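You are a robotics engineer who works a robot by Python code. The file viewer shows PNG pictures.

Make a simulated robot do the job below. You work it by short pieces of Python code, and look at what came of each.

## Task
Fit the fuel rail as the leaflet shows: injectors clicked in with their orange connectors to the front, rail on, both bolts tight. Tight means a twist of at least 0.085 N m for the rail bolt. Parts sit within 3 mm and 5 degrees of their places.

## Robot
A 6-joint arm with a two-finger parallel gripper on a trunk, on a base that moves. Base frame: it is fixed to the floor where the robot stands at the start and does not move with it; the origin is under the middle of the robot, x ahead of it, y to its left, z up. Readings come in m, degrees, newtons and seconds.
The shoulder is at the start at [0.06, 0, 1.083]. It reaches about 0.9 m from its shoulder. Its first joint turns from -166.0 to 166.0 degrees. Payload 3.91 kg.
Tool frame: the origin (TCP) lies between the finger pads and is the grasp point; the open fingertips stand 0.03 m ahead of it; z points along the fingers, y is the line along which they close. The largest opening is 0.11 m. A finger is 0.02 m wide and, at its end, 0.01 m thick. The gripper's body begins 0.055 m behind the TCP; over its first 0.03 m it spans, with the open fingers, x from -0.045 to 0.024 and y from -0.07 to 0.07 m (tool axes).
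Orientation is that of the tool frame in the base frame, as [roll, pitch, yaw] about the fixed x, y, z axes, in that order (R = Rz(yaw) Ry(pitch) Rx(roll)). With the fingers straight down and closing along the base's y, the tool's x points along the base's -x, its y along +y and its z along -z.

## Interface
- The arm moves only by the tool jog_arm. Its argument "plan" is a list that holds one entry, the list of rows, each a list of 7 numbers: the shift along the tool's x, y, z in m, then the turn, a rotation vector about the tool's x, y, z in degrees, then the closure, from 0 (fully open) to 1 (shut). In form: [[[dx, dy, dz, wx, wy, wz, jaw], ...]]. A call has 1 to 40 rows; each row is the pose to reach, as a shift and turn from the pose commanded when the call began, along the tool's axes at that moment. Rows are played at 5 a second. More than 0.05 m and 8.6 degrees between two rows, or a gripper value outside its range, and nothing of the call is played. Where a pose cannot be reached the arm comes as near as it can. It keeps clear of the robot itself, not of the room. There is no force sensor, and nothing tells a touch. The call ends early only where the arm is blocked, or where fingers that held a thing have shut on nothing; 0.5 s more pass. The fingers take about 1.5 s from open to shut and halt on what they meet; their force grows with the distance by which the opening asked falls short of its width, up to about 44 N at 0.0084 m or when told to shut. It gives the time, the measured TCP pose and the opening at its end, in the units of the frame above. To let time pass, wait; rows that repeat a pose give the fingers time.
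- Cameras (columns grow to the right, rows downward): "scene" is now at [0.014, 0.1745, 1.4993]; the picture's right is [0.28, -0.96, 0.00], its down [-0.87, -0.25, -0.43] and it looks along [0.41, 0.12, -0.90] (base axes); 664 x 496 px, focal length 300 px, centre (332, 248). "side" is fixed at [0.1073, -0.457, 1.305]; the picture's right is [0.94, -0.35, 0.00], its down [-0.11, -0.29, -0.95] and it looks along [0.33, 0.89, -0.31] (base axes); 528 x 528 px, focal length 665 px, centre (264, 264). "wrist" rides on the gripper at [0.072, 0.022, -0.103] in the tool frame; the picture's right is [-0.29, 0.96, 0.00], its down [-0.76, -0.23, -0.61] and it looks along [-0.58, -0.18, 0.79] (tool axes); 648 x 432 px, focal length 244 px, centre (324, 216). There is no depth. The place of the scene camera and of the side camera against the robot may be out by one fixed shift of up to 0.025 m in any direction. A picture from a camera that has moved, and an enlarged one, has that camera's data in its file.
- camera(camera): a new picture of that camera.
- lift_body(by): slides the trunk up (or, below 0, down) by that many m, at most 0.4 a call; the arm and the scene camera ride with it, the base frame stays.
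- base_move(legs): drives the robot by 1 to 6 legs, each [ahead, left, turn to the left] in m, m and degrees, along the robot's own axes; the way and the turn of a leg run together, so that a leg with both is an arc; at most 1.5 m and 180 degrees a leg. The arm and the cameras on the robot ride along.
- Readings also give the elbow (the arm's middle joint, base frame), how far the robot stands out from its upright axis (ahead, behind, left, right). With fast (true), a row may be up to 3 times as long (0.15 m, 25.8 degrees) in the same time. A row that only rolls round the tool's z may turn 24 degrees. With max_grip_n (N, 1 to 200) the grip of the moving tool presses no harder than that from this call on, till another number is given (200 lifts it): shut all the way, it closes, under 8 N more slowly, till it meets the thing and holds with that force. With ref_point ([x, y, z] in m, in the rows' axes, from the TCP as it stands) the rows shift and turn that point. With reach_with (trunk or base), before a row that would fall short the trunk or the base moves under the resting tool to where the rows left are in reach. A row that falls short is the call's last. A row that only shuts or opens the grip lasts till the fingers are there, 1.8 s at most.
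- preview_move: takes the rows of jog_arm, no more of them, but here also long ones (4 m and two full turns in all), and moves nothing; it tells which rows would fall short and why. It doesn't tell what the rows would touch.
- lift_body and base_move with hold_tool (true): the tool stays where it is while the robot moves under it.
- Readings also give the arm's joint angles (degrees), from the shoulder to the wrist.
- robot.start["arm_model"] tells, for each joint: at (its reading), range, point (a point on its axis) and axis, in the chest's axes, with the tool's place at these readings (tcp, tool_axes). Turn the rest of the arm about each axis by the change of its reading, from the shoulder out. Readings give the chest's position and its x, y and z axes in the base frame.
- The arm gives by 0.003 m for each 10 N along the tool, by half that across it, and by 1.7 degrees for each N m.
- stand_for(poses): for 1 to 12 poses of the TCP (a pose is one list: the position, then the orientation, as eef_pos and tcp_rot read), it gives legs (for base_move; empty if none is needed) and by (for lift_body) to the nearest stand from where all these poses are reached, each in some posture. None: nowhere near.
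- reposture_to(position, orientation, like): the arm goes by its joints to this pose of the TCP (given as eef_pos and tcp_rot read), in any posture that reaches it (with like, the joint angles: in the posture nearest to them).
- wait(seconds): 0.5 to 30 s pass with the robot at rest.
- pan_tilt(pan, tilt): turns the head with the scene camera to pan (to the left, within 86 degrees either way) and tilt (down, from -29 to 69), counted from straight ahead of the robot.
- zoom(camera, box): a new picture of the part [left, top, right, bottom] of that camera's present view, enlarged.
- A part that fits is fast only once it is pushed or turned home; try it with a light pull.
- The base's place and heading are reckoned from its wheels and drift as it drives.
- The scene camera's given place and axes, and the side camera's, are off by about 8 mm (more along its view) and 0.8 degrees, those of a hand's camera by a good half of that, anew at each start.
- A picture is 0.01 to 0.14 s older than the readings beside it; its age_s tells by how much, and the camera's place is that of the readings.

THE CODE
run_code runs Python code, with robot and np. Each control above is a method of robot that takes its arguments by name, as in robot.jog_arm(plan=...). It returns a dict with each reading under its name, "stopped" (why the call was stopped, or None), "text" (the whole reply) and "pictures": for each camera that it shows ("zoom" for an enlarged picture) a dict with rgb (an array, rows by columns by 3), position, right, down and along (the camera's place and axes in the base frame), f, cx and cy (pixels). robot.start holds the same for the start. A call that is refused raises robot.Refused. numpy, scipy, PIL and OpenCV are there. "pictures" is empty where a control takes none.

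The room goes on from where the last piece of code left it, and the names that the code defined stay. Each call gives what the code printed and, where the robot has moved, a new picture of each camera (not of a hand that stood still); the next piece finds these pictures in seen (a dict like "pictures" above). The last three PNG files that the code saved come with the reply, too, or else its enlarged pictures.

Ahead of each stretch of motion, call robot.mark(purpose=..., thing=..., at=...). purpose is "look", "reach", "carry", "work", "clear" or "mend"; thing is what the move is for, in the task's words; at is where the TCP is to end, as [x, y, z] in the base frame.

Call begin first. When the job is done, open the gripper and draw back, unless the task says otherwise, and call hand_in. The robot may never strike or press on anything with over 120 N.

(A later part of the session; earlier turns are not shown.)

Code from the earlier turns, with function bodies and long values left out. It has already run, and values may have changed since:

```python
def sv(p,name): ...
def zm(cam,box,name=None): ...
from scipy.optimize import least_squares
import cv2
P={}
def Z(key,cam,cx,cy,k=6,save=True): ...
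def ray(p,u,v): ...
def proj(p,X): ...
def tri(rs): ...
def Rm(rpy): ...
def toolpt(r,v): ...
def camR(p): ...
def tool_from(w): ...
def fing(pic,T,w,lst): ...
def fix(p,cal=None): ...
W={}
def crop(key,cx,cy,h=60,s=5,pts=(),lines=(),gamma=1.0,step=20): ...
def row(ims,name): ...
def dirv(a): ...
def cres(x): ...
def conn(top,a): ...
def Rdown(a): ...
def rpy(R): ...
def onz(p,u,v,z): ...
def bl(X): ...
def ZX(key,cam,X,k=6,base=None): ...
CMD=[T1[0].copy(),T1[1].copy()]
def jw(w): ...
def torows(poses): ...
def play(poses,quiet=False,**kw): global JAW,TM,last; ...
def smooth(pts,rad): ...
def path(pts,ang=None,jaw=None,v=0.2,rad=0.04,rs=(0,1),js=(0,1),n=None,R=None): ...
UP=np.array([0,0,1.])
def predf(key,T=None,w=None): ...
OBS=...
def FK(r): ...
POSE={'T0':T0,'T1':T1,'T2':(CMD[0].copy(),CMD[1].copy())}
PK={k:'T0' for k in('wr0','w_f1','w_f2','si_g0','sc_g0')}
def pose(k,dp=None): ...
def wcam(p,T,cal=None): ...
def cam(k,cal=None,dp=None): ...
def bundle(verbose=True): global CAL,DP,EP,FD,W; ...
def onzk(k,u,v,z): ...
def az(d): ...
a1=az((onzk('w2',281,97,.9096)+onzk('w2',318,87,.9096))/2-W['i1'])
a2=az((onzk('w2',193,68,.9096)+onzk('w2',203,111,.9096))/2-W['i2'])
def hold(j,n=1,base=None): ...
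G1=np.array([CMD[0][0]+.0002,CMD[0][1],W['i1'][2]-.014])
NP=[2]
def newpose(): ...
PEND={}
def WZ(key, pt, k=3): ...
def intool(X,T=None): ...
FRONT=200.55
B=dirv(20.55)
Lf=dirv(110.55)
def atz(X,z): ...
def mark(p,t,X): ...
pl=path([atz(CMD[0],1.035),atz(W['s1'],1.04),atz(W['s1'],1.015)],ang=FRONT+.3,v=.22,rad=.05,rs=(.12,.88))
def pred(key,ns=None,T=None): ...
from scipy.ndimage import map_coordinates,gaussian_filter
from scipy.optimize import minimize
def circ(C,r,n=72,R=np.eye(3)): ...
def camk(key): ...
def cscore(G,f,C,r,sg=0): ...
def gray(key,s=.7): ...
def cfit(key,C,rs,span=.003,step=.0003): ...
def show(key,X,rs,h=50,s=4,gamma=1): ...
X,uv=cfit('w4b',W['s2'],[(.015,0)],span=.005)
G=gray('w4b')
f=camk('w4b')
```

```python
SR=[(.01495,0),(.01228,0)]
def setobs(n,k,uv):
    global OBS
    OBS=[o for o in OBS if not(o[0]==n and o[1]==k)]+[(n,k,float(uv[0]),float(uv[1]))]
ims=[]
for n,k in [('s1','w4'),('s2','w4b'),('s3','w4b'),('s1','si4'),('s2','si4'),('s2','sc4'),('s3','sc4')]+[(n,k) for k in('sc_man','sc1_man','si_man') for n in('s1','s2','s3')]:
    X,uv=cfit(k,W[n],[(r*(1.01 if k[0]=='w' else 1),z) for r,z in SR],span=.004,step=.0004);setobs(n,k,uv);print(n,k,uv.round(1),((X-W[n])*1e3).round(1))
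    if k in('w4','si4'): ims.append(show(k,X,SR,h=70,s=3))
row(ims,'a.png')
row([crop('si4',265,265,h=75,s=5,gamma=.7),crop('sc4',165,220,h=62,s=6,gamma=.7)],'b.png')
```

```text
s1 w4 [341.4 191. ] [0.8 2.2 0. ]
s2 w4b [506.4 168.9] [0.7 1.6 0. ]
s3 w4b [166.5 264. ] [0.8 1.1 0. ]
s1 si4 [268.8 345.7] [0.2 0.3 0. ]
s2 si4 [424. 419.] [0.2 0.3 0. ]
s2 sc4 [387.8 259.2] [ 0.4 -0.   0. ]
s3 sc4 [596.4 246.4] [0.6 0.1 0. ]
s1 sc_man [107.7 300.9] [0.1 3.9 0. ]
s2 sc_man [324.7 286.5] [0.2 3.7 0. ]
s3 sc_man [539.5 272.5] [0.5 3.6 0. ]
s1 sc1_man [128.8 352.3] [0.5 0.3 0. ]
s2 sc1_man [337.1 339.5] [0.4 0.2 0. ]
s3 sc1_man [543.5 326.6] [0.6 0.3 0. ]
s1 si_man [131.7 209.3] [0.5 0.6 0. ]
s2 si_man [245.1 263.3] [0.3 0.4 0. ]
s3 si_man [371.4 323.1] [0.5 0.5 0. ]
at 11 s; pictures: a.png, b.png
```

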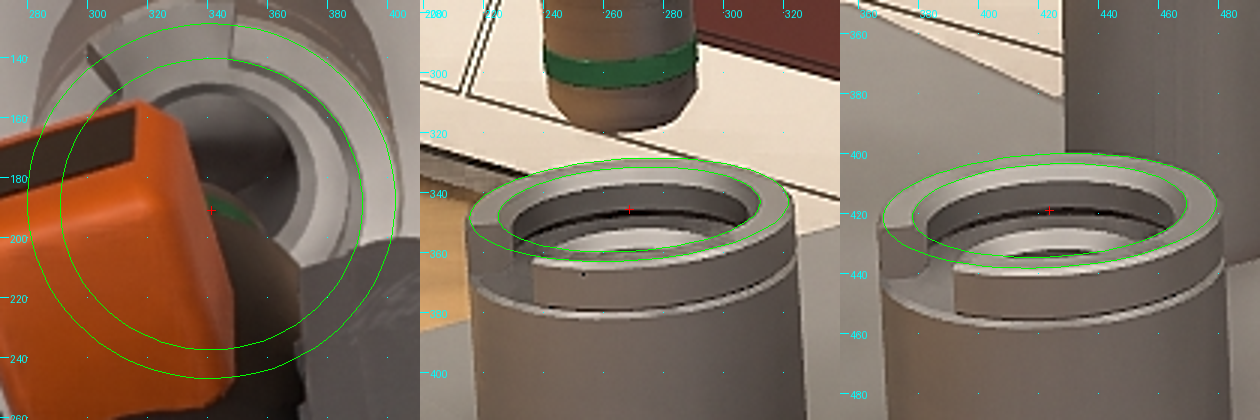

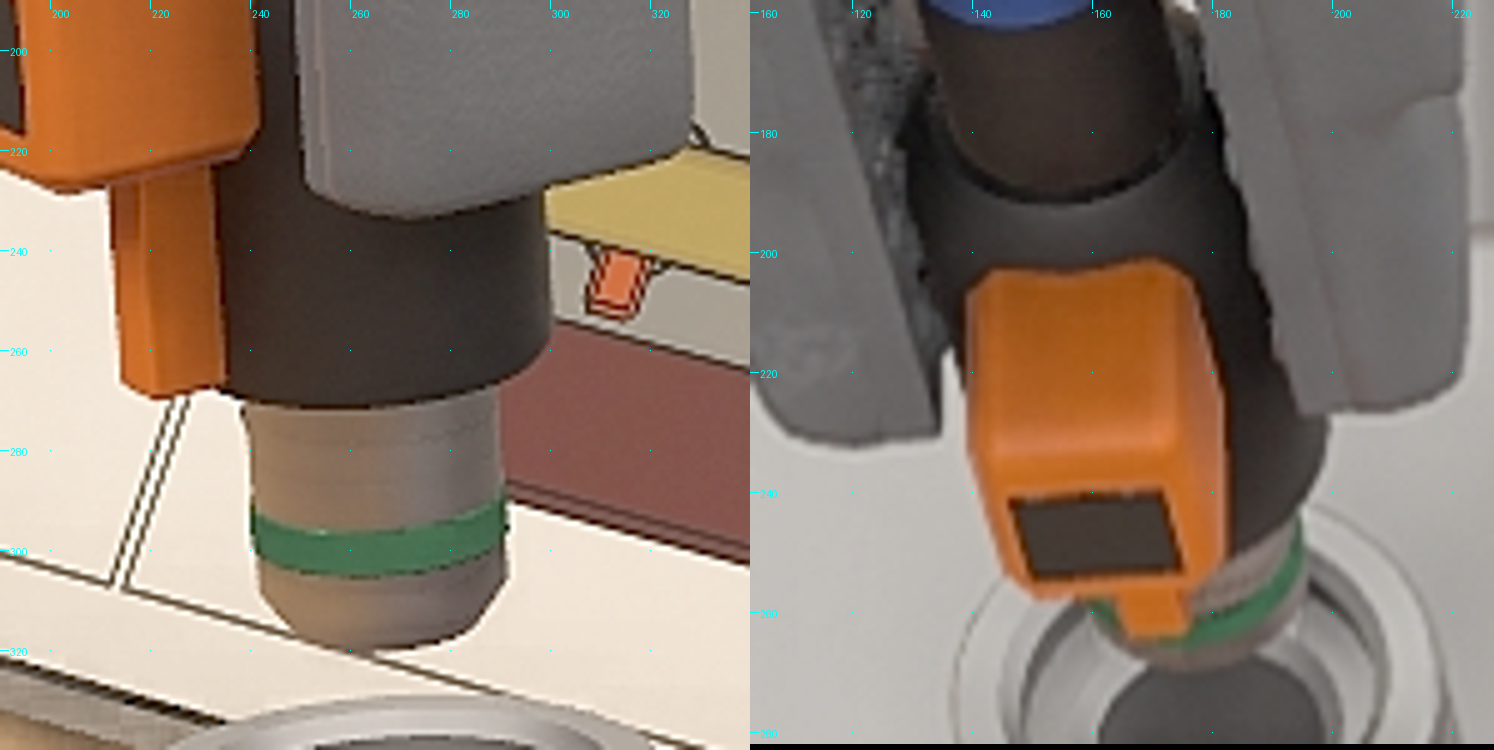

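```python
fing('si4',None,.0193,[(1,-1,251,227)])
fing('sc4',None,.0193,[(1,1,135,230.5),(1,-1,194.5,227)])
fing('w4',None,.0193,[(1,1,370,210),(1,-1,264,241)])
setobs('p1','si4',(455.5,133));setobs('p2','sc4',(483.5,55))
bundle()
T=pose('T4');print('s1 in tool',(intool(W['s1'],T)*1e3).round(2))
I3=(np.zeros(3),np.eye(3))
def ont(k,u,v,z):
    o,d=ray(wcam(P[k],I3),u,v);return o+d*(z-o[2])/d[2]
# injector in hand
f=wcam(P['w4'],I3)
row([crop('w4',320,390,h=50,s=5,gamma=.4,lines=[proj(f,circ(np.array([0,0,-.014]),.0047))]),crop('w4',295,185,h=50,s=5,lines=[proj(f,np.array([[.0229,s*.0046,z-.014] for s,z in((-1,.031),(1,.031),(1,.0395),(-1,.0395),(-1,.031))]))]),
 crop('si4',265,265,h=62,s=4,gamma=.7,lines=[proj(cam('si4'),circ(T[0]+T[1]@[0,0,z],r)) for z,r in((.043,.0103),(.052,.007),(.059,.0052))])],'a.png')
```

```text
res b1 wr0 [ 1.6 -0.1]
  res i3 sc2 [-1.8 -0.5]
cost 30.063243014626423 253 fd [-0.26  0.78  0.  ] ep [ 0.34  3.48 -0.05  1.56]
side [-13.3  -7.7  14.2] [-0.17  0.32 -0.12]
scene [-7.8 -2.4 14. ] [ 0.18  0.22 -0.01]
wrist [0.9 3.6 6.9] [ 0.05  0.1  -0.15]
T0 [ 0.58 -0.13  0.56] [-0.21 -0.    0.13]
T1 [-0.44  0.    0.36] [-0.05 -0.07 -0.08]
T2 [-0.17  0.76 -0.1 ] [ 0.09  0.16 -0.02]
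T4 [ 0.1  -0.57 -0.98] [ 0.04 -0.03 -0.11]
b1 [0.3826 0.1159 0.8911] [1.  0.8 0.8] [ 0.399  -0.0258  0.8911]
b2 [0.3967 0.0783 0.8911] [1.  0.9 0.8] [ 0.399  -0.0659  0.8911]
h1 [0.5386 0.2868 0.905 ] [1.  0.8 1.1] [0.605  0.0795 0.905 ]
h2 [0.5667 0.2117 0.905 ] [1.1 0.9 1.1] [ 6.049e-01 -7.000e-04  9.050e-01]
i1 [0.3186 0.2843 0.9402] [0.7 0.6 0.7] [0.3981 0.1544 0.9402]
i2 [0.3381 0.2328 0.9402] [0.7 0.6 0.7] [0.3983 0.0993 0.9402]
i3 [0.3575 0.1814 0.9402] [0.8 0.7 0.7] [0.3984 0.0443 0.9402]
km [0.4144 0.2083 0.8825] [0.9 0.7 0.8] [0.4612 0.0495 0.8825]
p1 [0.3287 0.5986 1.0076] [0.8 0.9 0.8] [0.5179 0.4451 1.0076]
p2 [0.3567 0.5234 1.0076] [0.7 0.7 0.8] [0.5177 0.3649 1.0076]
s1 [0.2773 0.6222 0.943 ] [0.8 0.9 0.8] [0.478  0.4852 0.943 ]
s2 [0.3055 0.547  0.943 ] [0.8 0.8 0.8] [0.478 0.405 0.943]
s3 [0.3336 0.4719 0.943 ] [0.7 0.7 0.8] [0.4781 0.3248 0.943 ]
pitch 0.0802324483532897 [20.56, 20.41, 20.5, 20.77]
s1 in tool [-1.    2.02 70.97]
at 11 s; pictures: a.png
```

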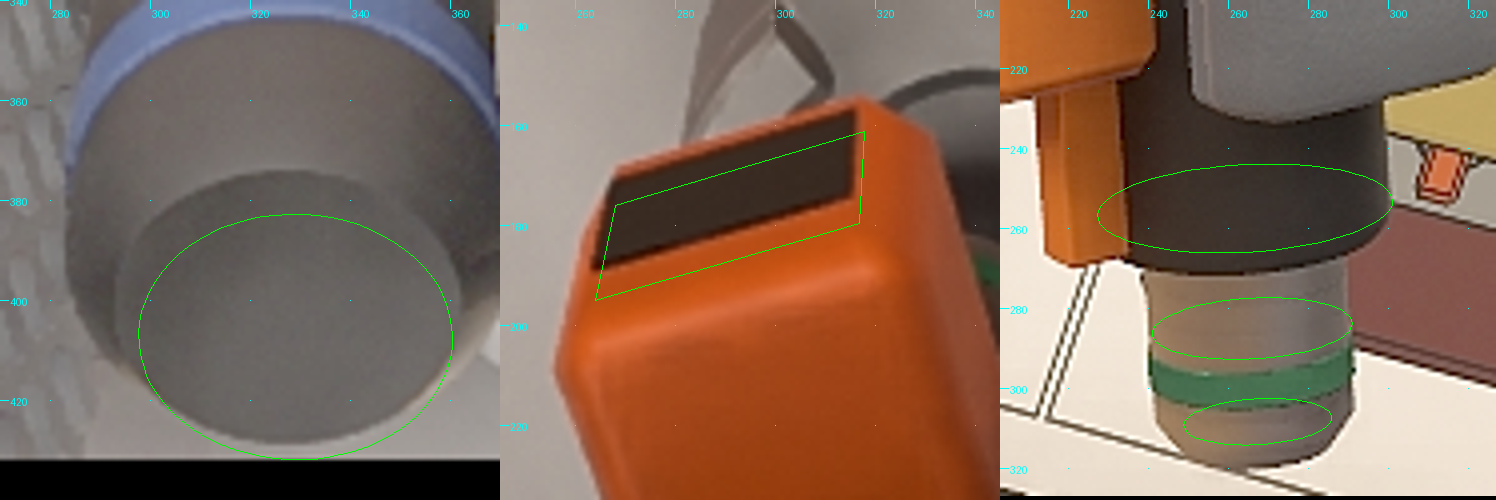

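```python
def tl(v): return CMD[0]+CMD[1]@np.array(v)
S1=tl([-.0011,.0021,.0312])
mark('work','first injector',S1-UP*.005)
pl=path([S1+UP*.024,S1-UP*.005],ang=FRONT,rad=.004,n=9)
play(pl)
WZ('w5',[0.005,0,0.045],k=3);ZX('si5','side',W['s1']+UP*.025);ZX('sc5','scene',W['s1']+UP*.01-Lf*.06)
for k in('w5','si5','sc5'): pred(k)
```

```text
t 13.0 stopped None w 0.0193 tcp [0.2783 0.619  0.9814] err mm [ 1.2 -3.9  2.6] deg [ 0.14 -0.12  0.1 ] eef-cam [-0.7  2.7  0.6] q [-53.0, 42.2, 0.0, 76.1, -0.1, 61.8, 32.8] chest 1.0837
w5 {'s1': (328.0, 256.2)}
  fingers {(1, 1): (369.4, 210.3), (-1, 1): (394.5, 297.4), (1, -1): (264.7, 239.8), (-1, -1): (297.0, 322.5)}
si5 {'p1': (455.0, 133.6), 's1': (269.1, 345.6), 's2': (424.0, 418.9)}
  fingers {(1, 1): (218.6, 324.1), (-1, 1): (277.5, 310.0), (1, -1): (256.7, 342.1), (-1, -1): (316.0, 327.6)}
sc5 {'p1': (262.6, 72.4), 'p2': (483.2, 60.2), 's1': (180.0, 274.7), 's2': (388.4, 261.8), 's3': (594.9, 249.1)}
  fingers {(1, 1): (148.1, 288.3), (-1, 1): (148.5, 246.4), (1, -1): (203.2, 284.9), (-1, -1): (203.0, 243.1)}
at 13 s; pictures: scene, wrist, side, w5.png, si5.png, sc5.png
```

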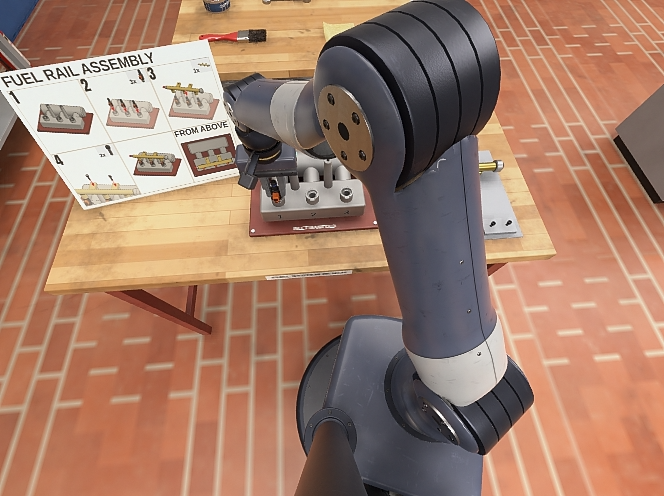

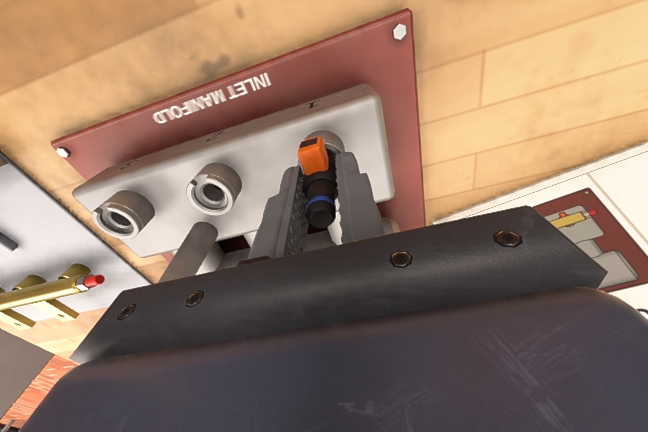

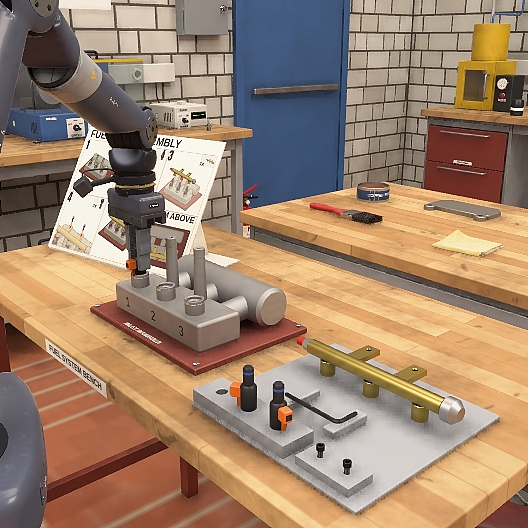

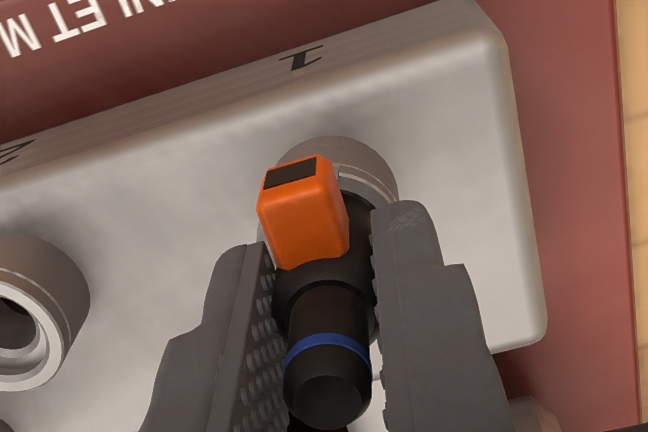

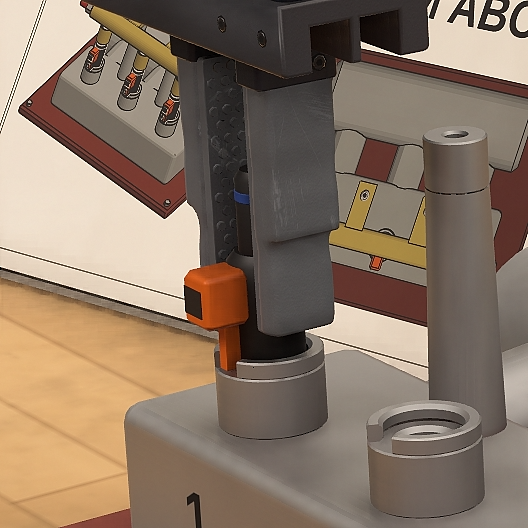

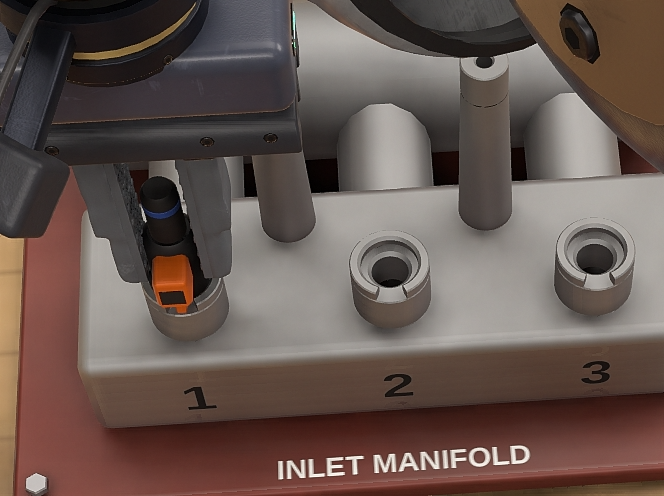

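```python
def shift(k1,k2,box,m=130):
    a=P[k1]['rgb'].astype(np.float32);b=P[k2]['rgb'].astype(np.float32);l,t,r_,bo=box
    dx=P[k2]['cx']-P[k1]['cx'];dy=P[k2]['cy']-P[k1]['cy']
    M=cv2.matchTemplate(b,a[t:bo,l:r_],cv2.TM_CCOEFF_NORMED);yy,xx=np.mgrid[:M.shape[0],:M.shape[1]]
    M2=np.where((abs(xx-l-dx)<=m)&(abs(yy-t-dy)<=m),M,-1);y,x=np.unravel_index(M2.argmax(),M.shape)
    sp=lambda p,q,s:0.5*(p-s)/(p-2*q+s)
    return np.round([x+sp(*M[y,x-1:x+2])-l-dx,y+sp(*M[y-1:y+2,x])-t-dy,M[y,x]],2)
print(shift('si4','si5',(180,165,240,228)))
f=cam('si5');print(proj(f,W['s1']+UP*.016-B*.02)-proj(f,W['s1']+UP*(.016+.0312)-B*.02))
row([crop('si5',245,350,h=40,s=8,gamma=.7),crop('sc5',178,300,h=40,s=8,gamma=.7)],'a.png')
```

```text
[  7.55 103.15   0.8 ]
[  6.71972842 105.64687047]
at 13 s; pictures: a.png
```

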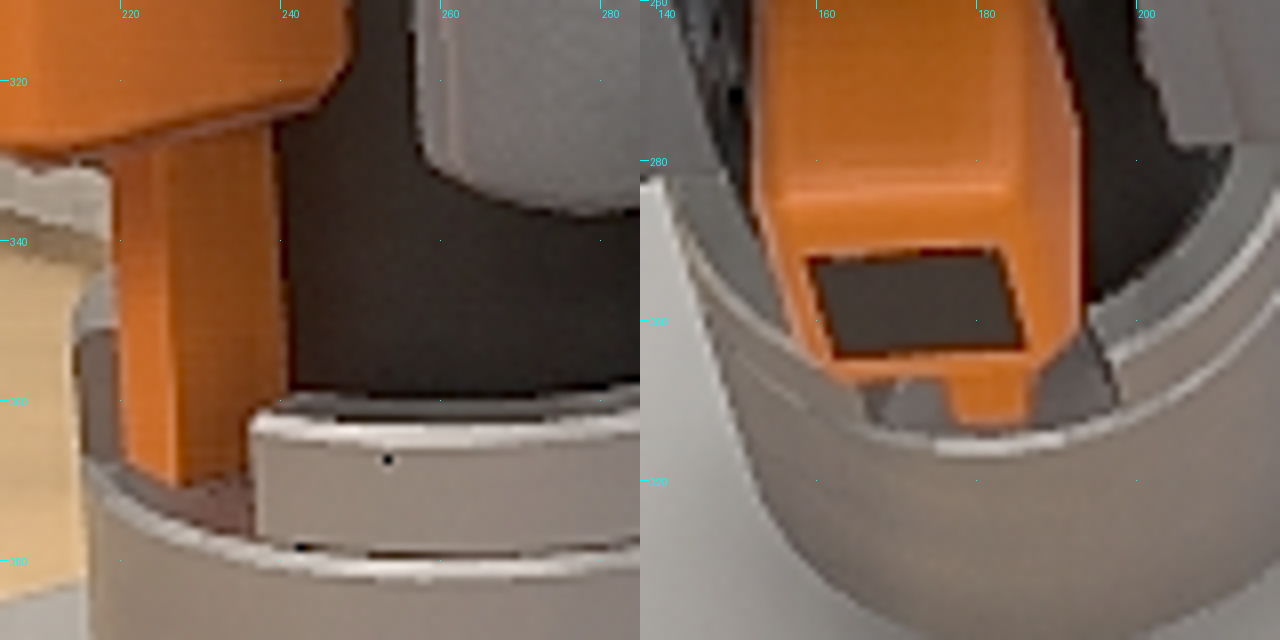

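```python
mark('work','first injector',S1+UP*.0025)
play(path([S1+UP*.0025],n=3))
WZ('w6',[0.005,0,0.045],k=3);ZX('si6','side',W['s1']+UP*.025)
print('connector',shift('si5','si6',(187,268,246,328),20),'finger',shift('si5','si6',(265,200,338,330),20),'in hand',shift('w5','w6',(262,160,345,265),30))
```

```text
t 13.8 stopped None w 0.0193 tcp [0.2784 0.6191 0.9814] err mm [ 1.2 -3.8 -4.9] deg [ 0.17 -0.08  0.1 ] eef-cam [-0.8  2.6  0.6] q [-53.0, 42.0, 0.0, 76.2, -0.1, 61.9, 32.8] chest 1.0827
connector [-0.02  0.02  1.  ] finger [-0.09 -0.05  0.99] in hand [-0.02 -0.01  1.  ]
at 14 s; pictures: scene, wrist, side, w6.png, si6.png
```

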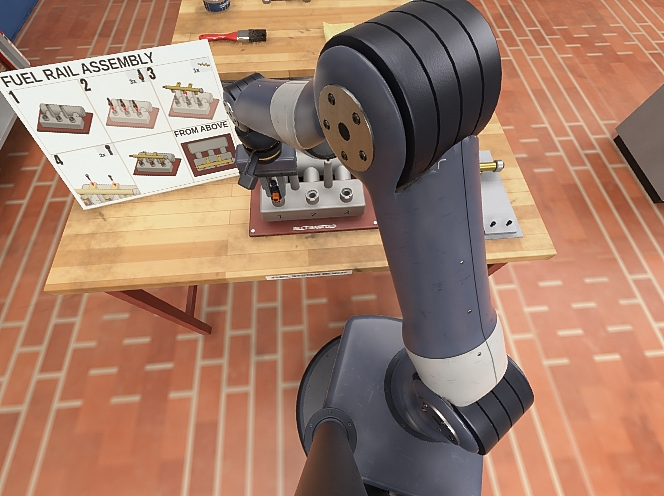

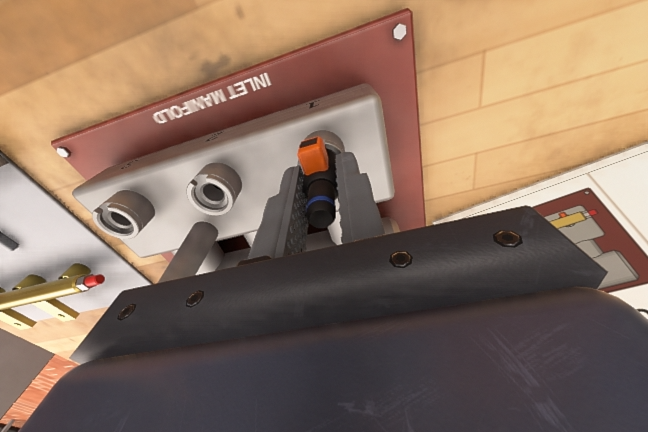

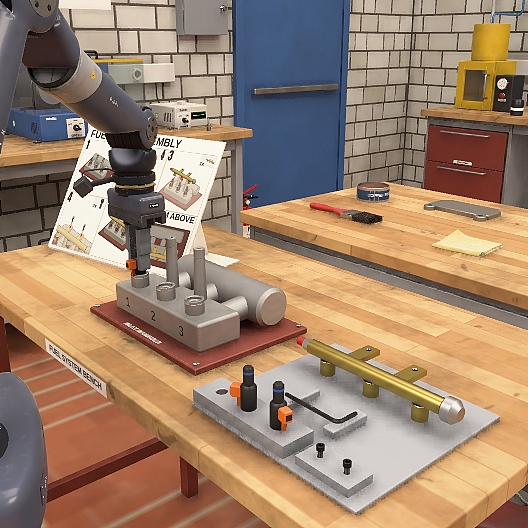

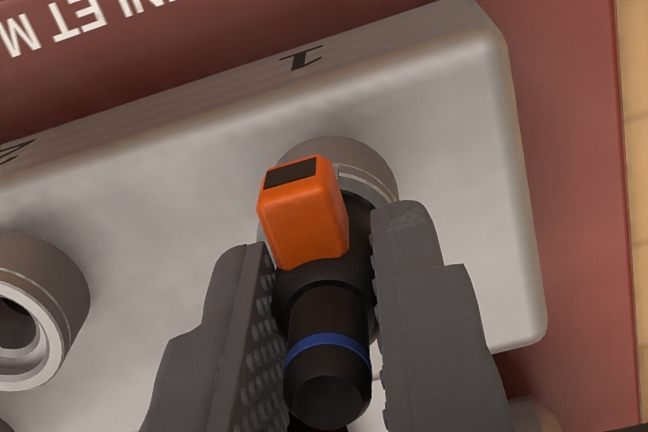

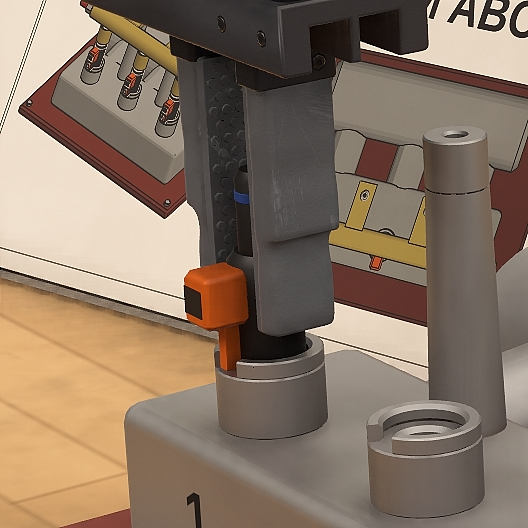

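```python
OFF=np.array([.00017,-.00076,0])
G2=atz(W['i2']+OFF,G1[2])
mark('clear','first injector',CMD[0])
play(hold(jw(.044)),quiet=True)
mark('reach','second injector',G2)
pl=path([atz(CMD[0],1.07),atz(G2,1.045),G2],ang=140.8,v=.24,rad=.045,rs=(.22,.8));print(len(pl))
pl+=hold(1,1,pl[-1])
print(robot.preview_move(plan=[torows(pl)])['text'])
play(pl)
WZ('w7',[0.005,0,0.045],k=3);ZX('si7','side',W['s1']+UP*.025);ZX('sc7','scene',W['s1']+UP*.01-Lf*.06)
print('inj1',shift('si5','si7',(187,268,246,328),20),'in hand conn',shift('w5','w7',(262,160,345,265),30),'top',shift('w5','w7',(284,325,372,425),30))
```

```text
19
every row is in reach
t 19.4 stopped None w 0.0195 tcp [0.3389 0.231  0.9249] err mm [ 0.6 -1.  -1.3] deg [ 0.07  0.14 -0.14] eef-cam [-0.1  1.3  1.7] q [-2.0, 32.2, 0.0, 107.4, 0.0, 40.5, 41.2] chest 1.0833
inj1 [-1.06 -4.24  0.79] in hand conn [0.72 1.55 0.85] top [1.15 2.79 0.7 ]
at 19 s; pictures: scene, wrist, side, w7.png, si7.png, sc7.png
```

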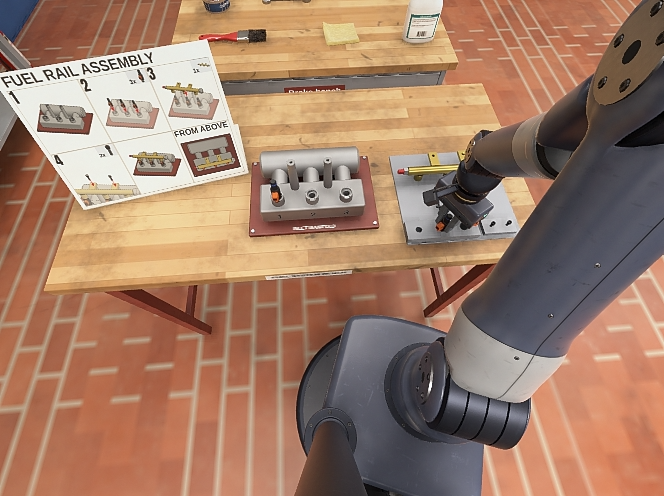

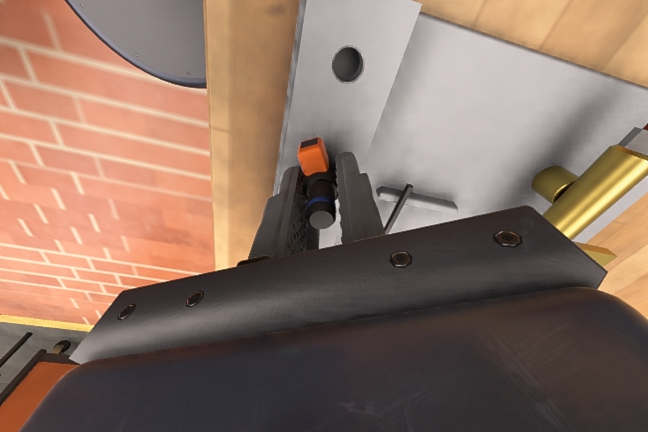

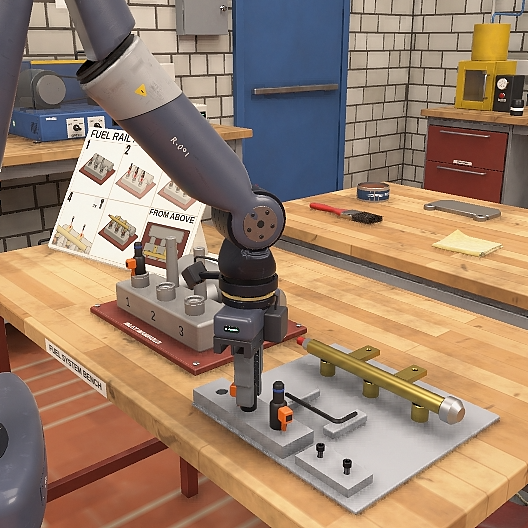

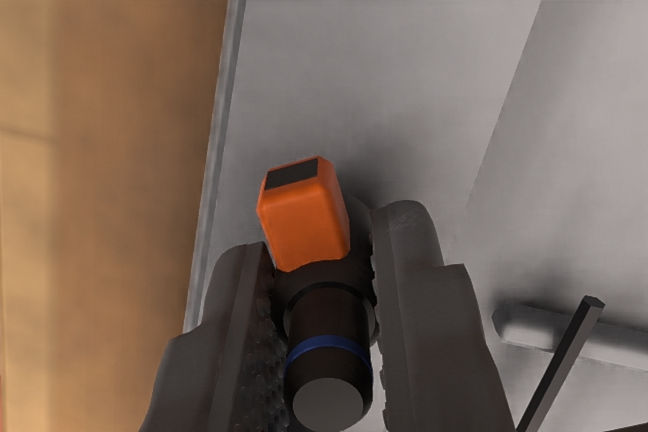

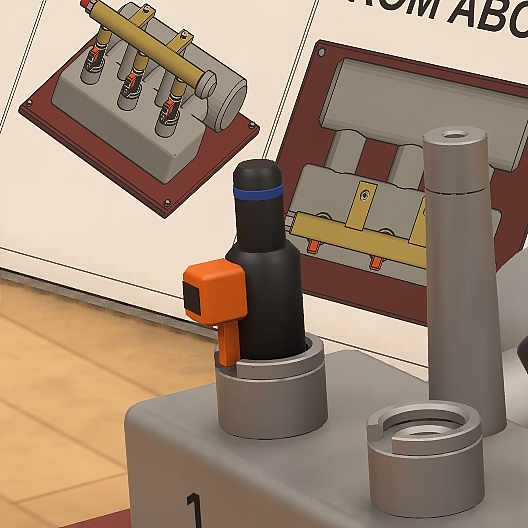

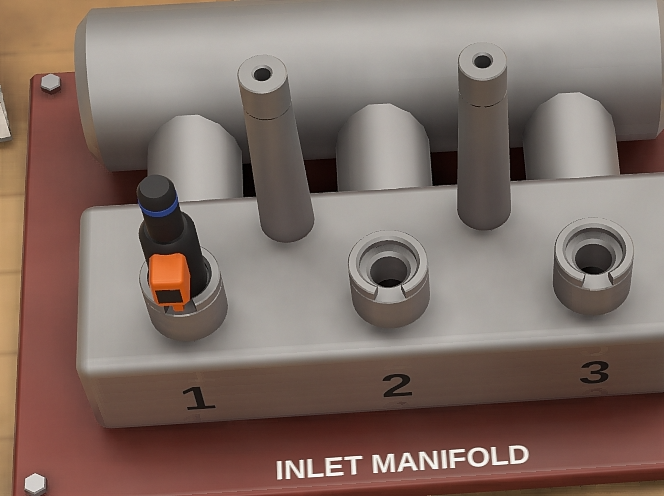

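```python
f=cam('si7');g=cam('sc7')
for z in(.9958,.9971): print(z,proj(f,atz(W['s1'],z)),proj(g,atz(W['s1'],z)))
print(cfit('sc7',W['s1'],SR)[0]-W['s1'],cfit('sc7',W['s2'],SR)[0]-W['s2'])
X=atz(W['s1'],.9971)
row([show('si7',X,[(.0047,0),(.0068,-.0085)],h=35,s=6,gamma=.6),show('sc7',X,[(.0047,0),(.0068,-.0085)],h=35,s=6,gamma=.6),crop('si7',245,350,h=35,s=6,gamma=.7),crop('sc7',178,300,h=35,s=6,gamma=.7)],'a.png')
Z('lf','side',118,232,k=12);Z('lf2','scene',152,162,k=12)
```

```text
0.9958 [258.80531569 169.19326343] [155.16235698 188.20200069]
0.9971 [258.54767959 164.78156513] [154.53030564 185.90087348]
[ 8.63090515e-05 -1.58929825e-04  0.00000000e+00] [-3.29252243e-05 -2.01430893e-04  0.00000000e+00]
at 19 s; pictures: a.png, lf.png, lf2.png
```

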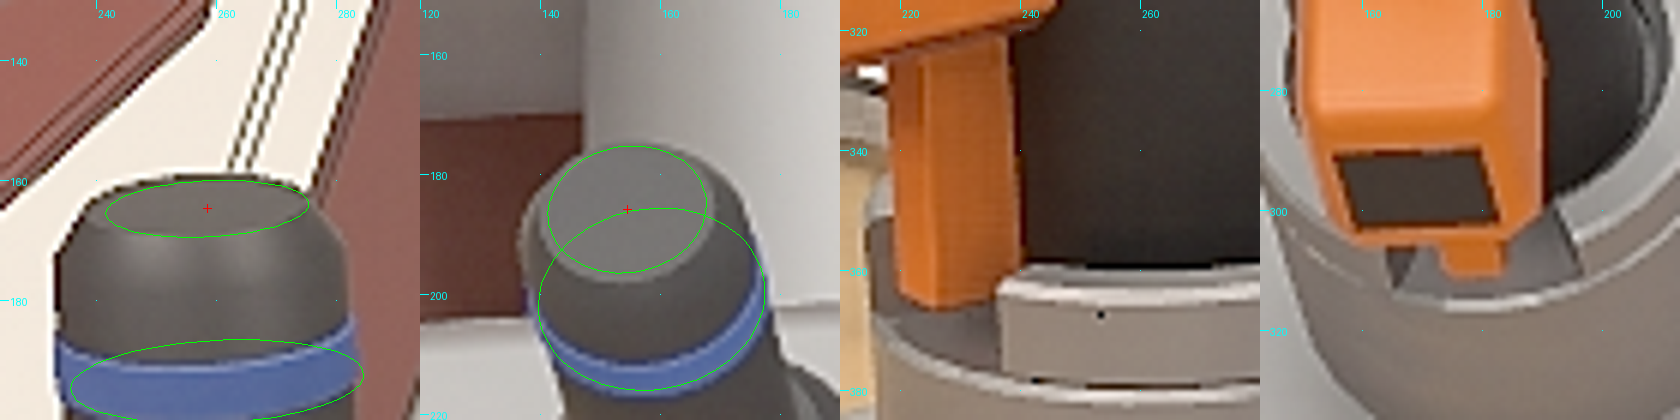

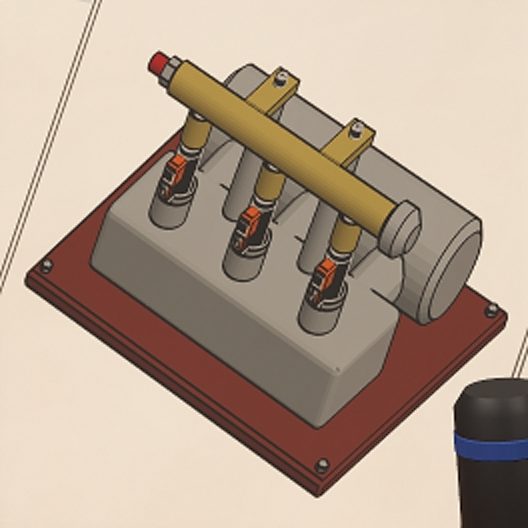

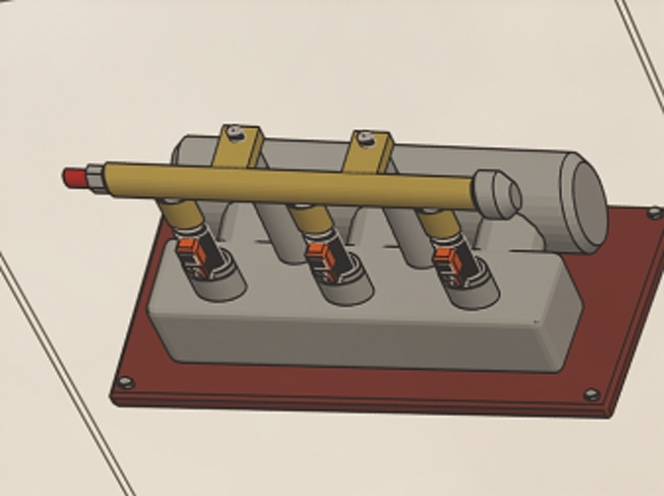

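```python
print(S1,W['s1'])
S2=S1+W['s2']-W['s1']+[0,-.0003,0]
mark('carry','second injector',S2)
pl=path([atz(CMD[0],1.035),atz(S2,1.04),atz(S2,1.012)],ang=FRONT,v=.22,rad=.05,rs=(.15,.88));print(len(pl))
play(pl)
def relpose(key,ns,rs,span=.004):
    # hand's shift against its commanded pose, from known circles in a wrist picture
    uv=[cfit(key,W[n],rs,span=span,step=.0004)[1] for n in ns]
    s=least_squares(lambda d:np.r_[np.concatenate([proj(wcam(P[key],(CMD[0]+d,CMD[1])),W[n])-q for n,q in zip(ns,uv)]),d/.01],np.zeros(3),x_scale=.001)
    print(key,'actual-cmd',(s.x*1e3).round(2),s.fun.round(1));return s.x,uv
WZ('w8',[0.005,0,0.045],k=3);WZ('w8b',[0,0,.07],k=2.2);ZX('si8','side',W['s1']+UP*.025);ZX('sc8','scene',W['s1']+UP*.01-Lf*.06)
d8,uv=relpose('w8b',['s2','s3'],SR)
print('s2 in tool',(intool(W['s2']-d8)*1e3).round(2));pred('si8')
print('in hand conn',shift('w5','w8',(262,160,345,265),30),'top',shift('w5','w8',(284,325,372,425),30))
```

```text
[0.27718605 0.6228799  0.9838    ] [0.27727613 0.62216493 0.94304614]
15
t 22.9 stopped None w 0.0195 tcp [0.3056 0.5462 1.0093] err mm [ 0.2 -1.2 -2.7] deg [-0.07  0.22 -0.14] eef-cam [-0.1  0.8  0.1] q [-44.6, 34.9, 0.0, 83.0, 0.1, 62.3, 24.2] chest 1.0826
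w8b actual-cmd [-3.72  2.71  3.8 ] [-0.7 -2.7  0.8  2.9 -0.4  0.3  0.4]
s2 in tool [-2.47 -4.26 72.76]
si8 {'p1': (455.0, 133.6), 's1': (269.1, 345.6), 's2': (424.0, 418.9)}
  fingers {(1, 1): (365.1, 280.7), (-1, 1): (426.0, 266.2), (1, -1): (408.1, 299.5), (-1, -1): (469.4, 284.6)}
in hand conn [0.59 1.18 0.92] top [0.77 2.06 0.89]
at 23 s; pictures: scene, wrist, side, w8b.png, si8.png, sc8.png
```

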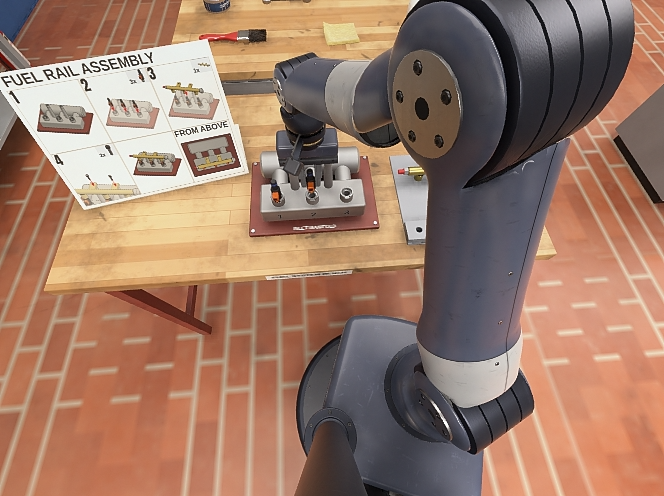

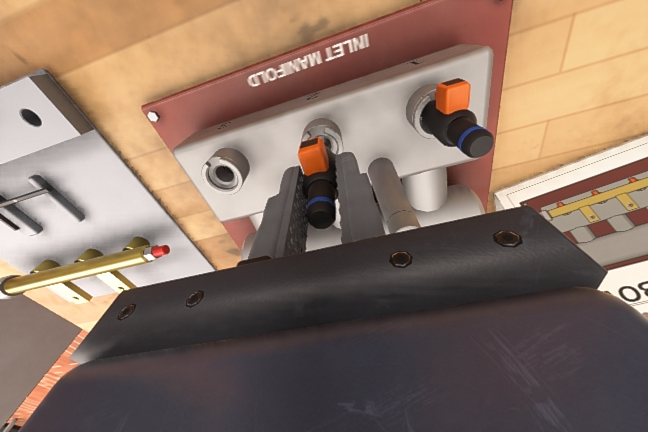

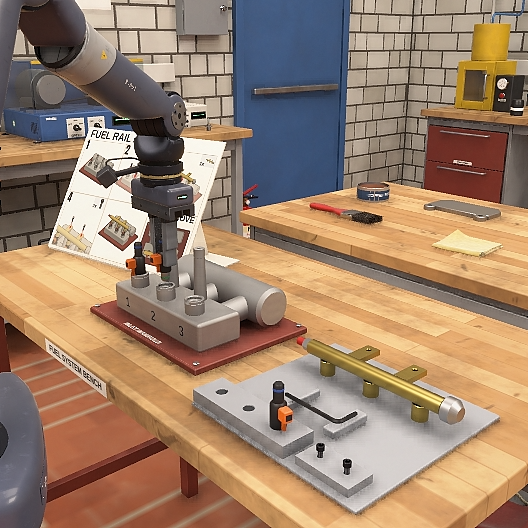

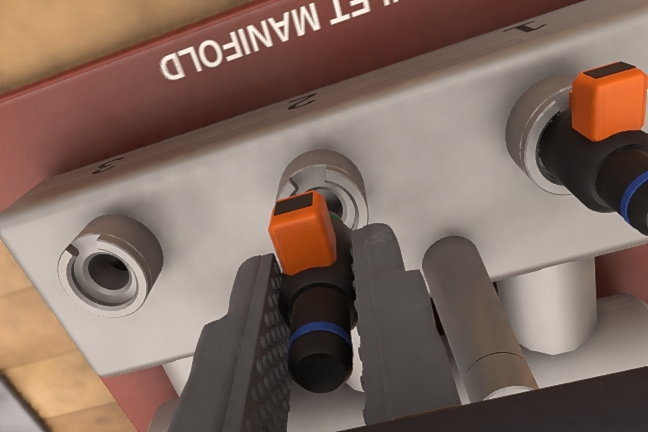

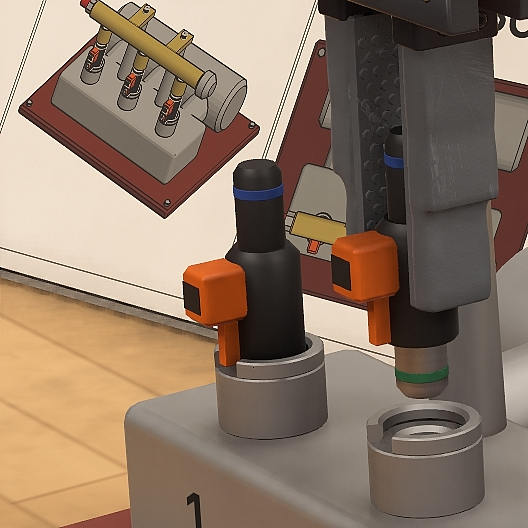

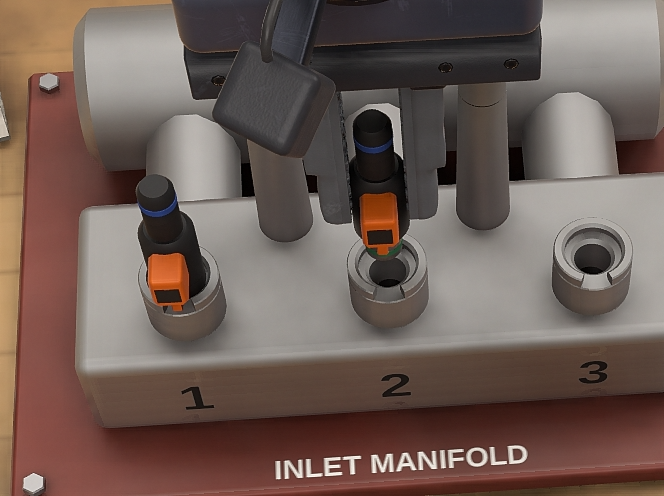

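```python
X3,_=cfit('w8b',W['s3'],SR,span=.004);print((X3-W['s3'])*1e3)
IM=[(.005,0),(.0068,-.0085),(.0102,-.0573),(.007,-.0685),(.0052,-.0733)]
X=atz(W['s2'],1.0245)
def show2(key,X,rs,dz,h,s,gamma=.7):
    f=camk(key);return crop(key,*proj(f,X+UP*dz),h=h,s=s,gamma=gamma,lines=[proj(f,circ(X+UP*q[1],q[0])) for q in rs])
row([show2('si8',X,IM+[(.015,W['s2'][2]-1.0245)],-.066,60,5),show2('sc8',X,IM+[(.015,W['s2'][2]-1.0245)],-.04,100,3)],'a.png')
```

```text
[ 0.35728302 -1.12627869  0.        ]
at 23 s; pictures: a.png
```

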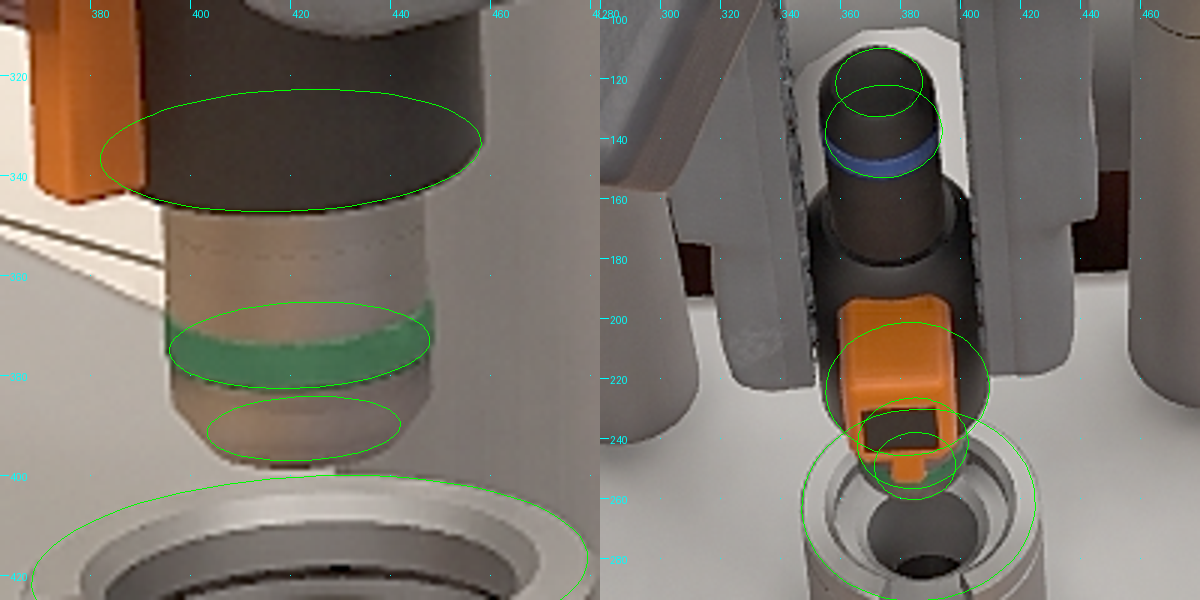

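```python
S2=atz(CMD[0],.9835)
mark('work','second injector',S2)
play(path([S2-UP*.009],n=9))
WZ('w9',[0.005,0,0.045],k=3);ZX('si9','side',W['s1']+UP*.025);ZX('sc9','scene',W['s1']+UP*.01-Lf*.06)
f=cam('si9');k=(proj(f,W['s2']+UP*.016-B*.02)-proj(f,W['s2']+UP*(.016+.0285)-B*.02));s_=shift('si8','si9',(333,232,398,298));print(s_,k,'top z',1.0243-.0285*s_[1]/k[1])
print('in hand conn',shift('w8','w9',(262,160,345,265),30),'top',shift('w8','w9',(284,325,372,425),30))
row([crop('si9',400,425,h=40,s=8,gamma=.7),crop('sc9',385,290,h=40,s=8,gamma=.7)],'a.png')
```

```text
t 24.8 stopped None w 0.0195 tcp [0.3055 0.5448 0.9807] err mm [ 0.2 -2.7  6.2] deg [ 0.24  0.09 -0.05] eef-cam [1.2 1.1 1. ] q [-44.7, 37.5, 0.0, 84.5, -0.2, 58.2, 24.4] chest 1.0831
[  5.32 101.95   0.87] [  5.1585175  101.01339954] top z 0.9955357468089951
in hand conn [-0.06  0.07  0.93] top [-0.97  0.41  0.92]
at 25 s; pictures: scene, wrist, side, si9.png, sc9.png, a.png
```

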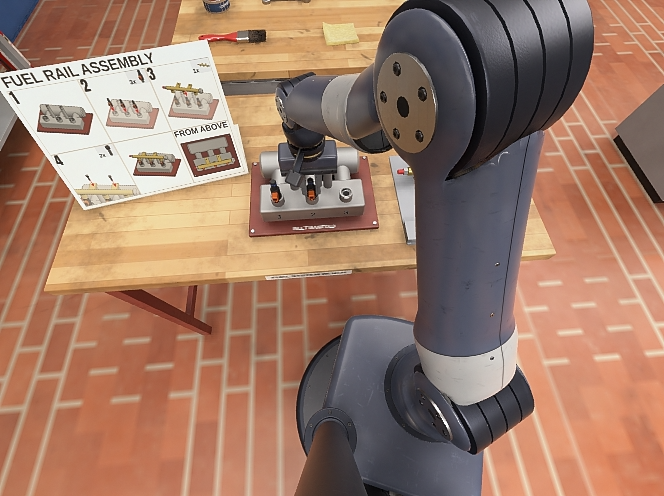

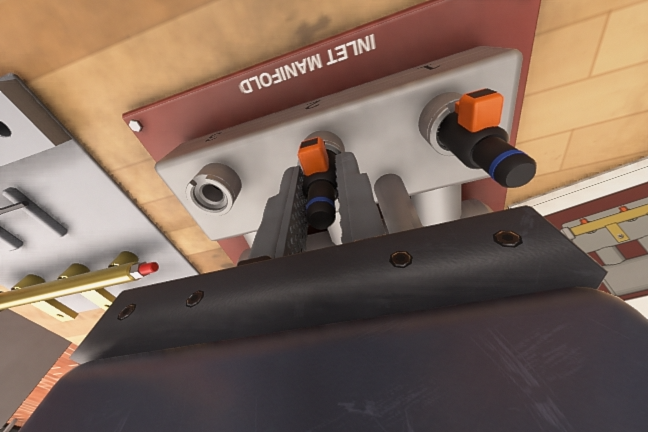

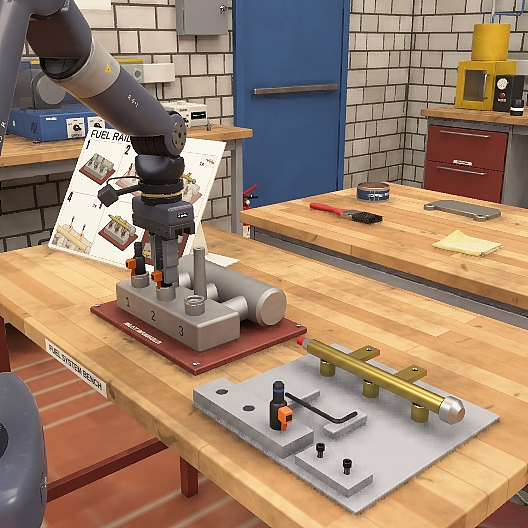

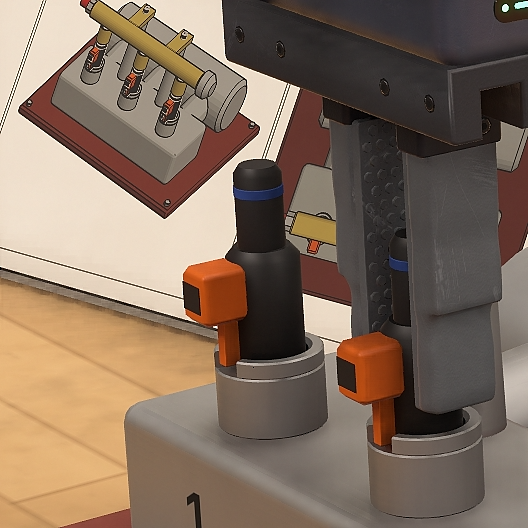

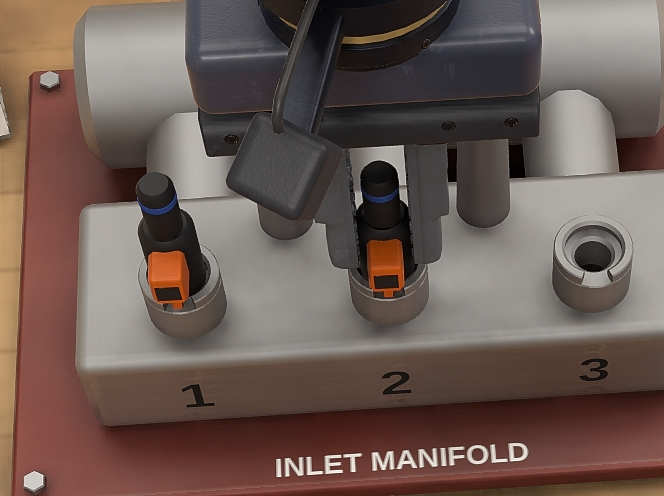

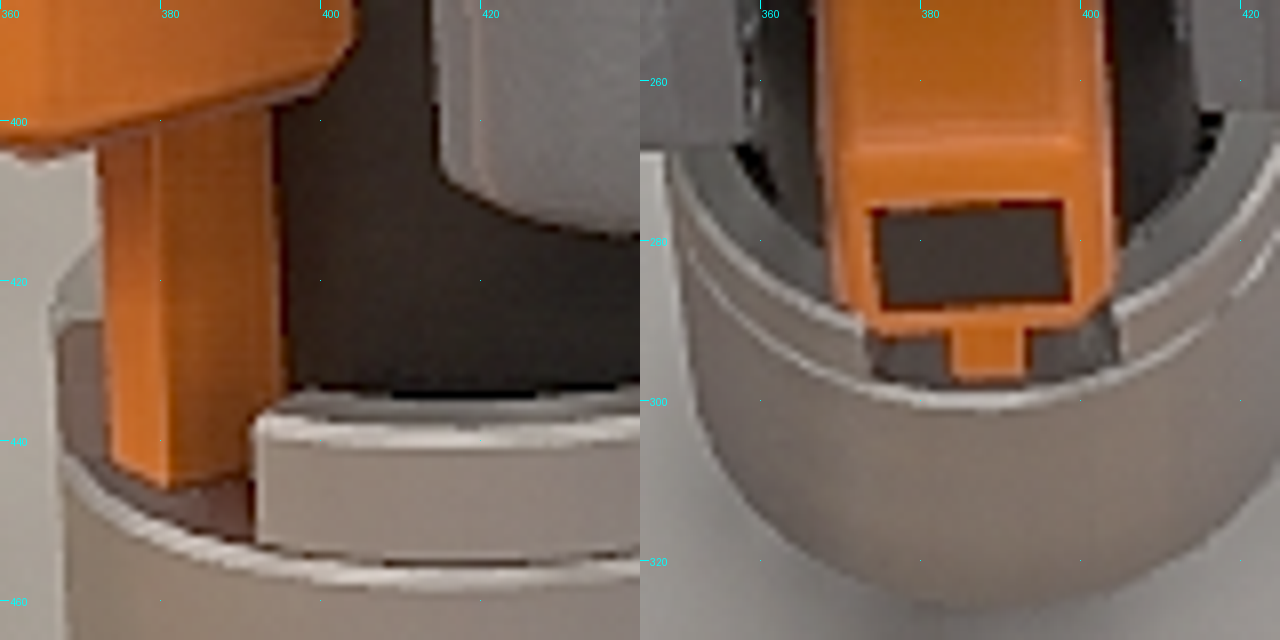

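```python
mark('work','second injector',atz(S2,.9843))
play(path([atz(S2,.9843)],n=4))
WZ('w10',[0.005,0,0.045],k=3);ZX('si10','side',W['s1']+UP*.025)
print('connector',shift('si9','si10',(340,337,402,400),20),'finger',shift('si9','si10',(420,270,500,400),20),'in hand',shift('w9','w10',(262,160,345,265),30))
ZX('si10b','side',W['s1']+UP*.025);print('connector',shift('si9','si10b',(340,337,402,400),20))
```

```text
t 25.8 stopped None w 0.0195 tcp [0.3055 0.5448 0.9807] err mm [ 0.1 -2.7 -3.6] deg [ 0.22  0.12 -0.06] eef-cam [1.2 1.1 1. ] q [-44.6, 37.2, 0.0, 84.8, -0.1, 58.2, 24.3] chest 1.0836
connector [ 0.12 -0.1   0.99] finger [0.07 0.01 0.98] in hand [ 0.04 -0.02  1.  ]
connector [ 0.12 -0.1   0.99]
at 26 s; pictures: scene, wrist, side, w10.png, si10.png, si10b.png
```

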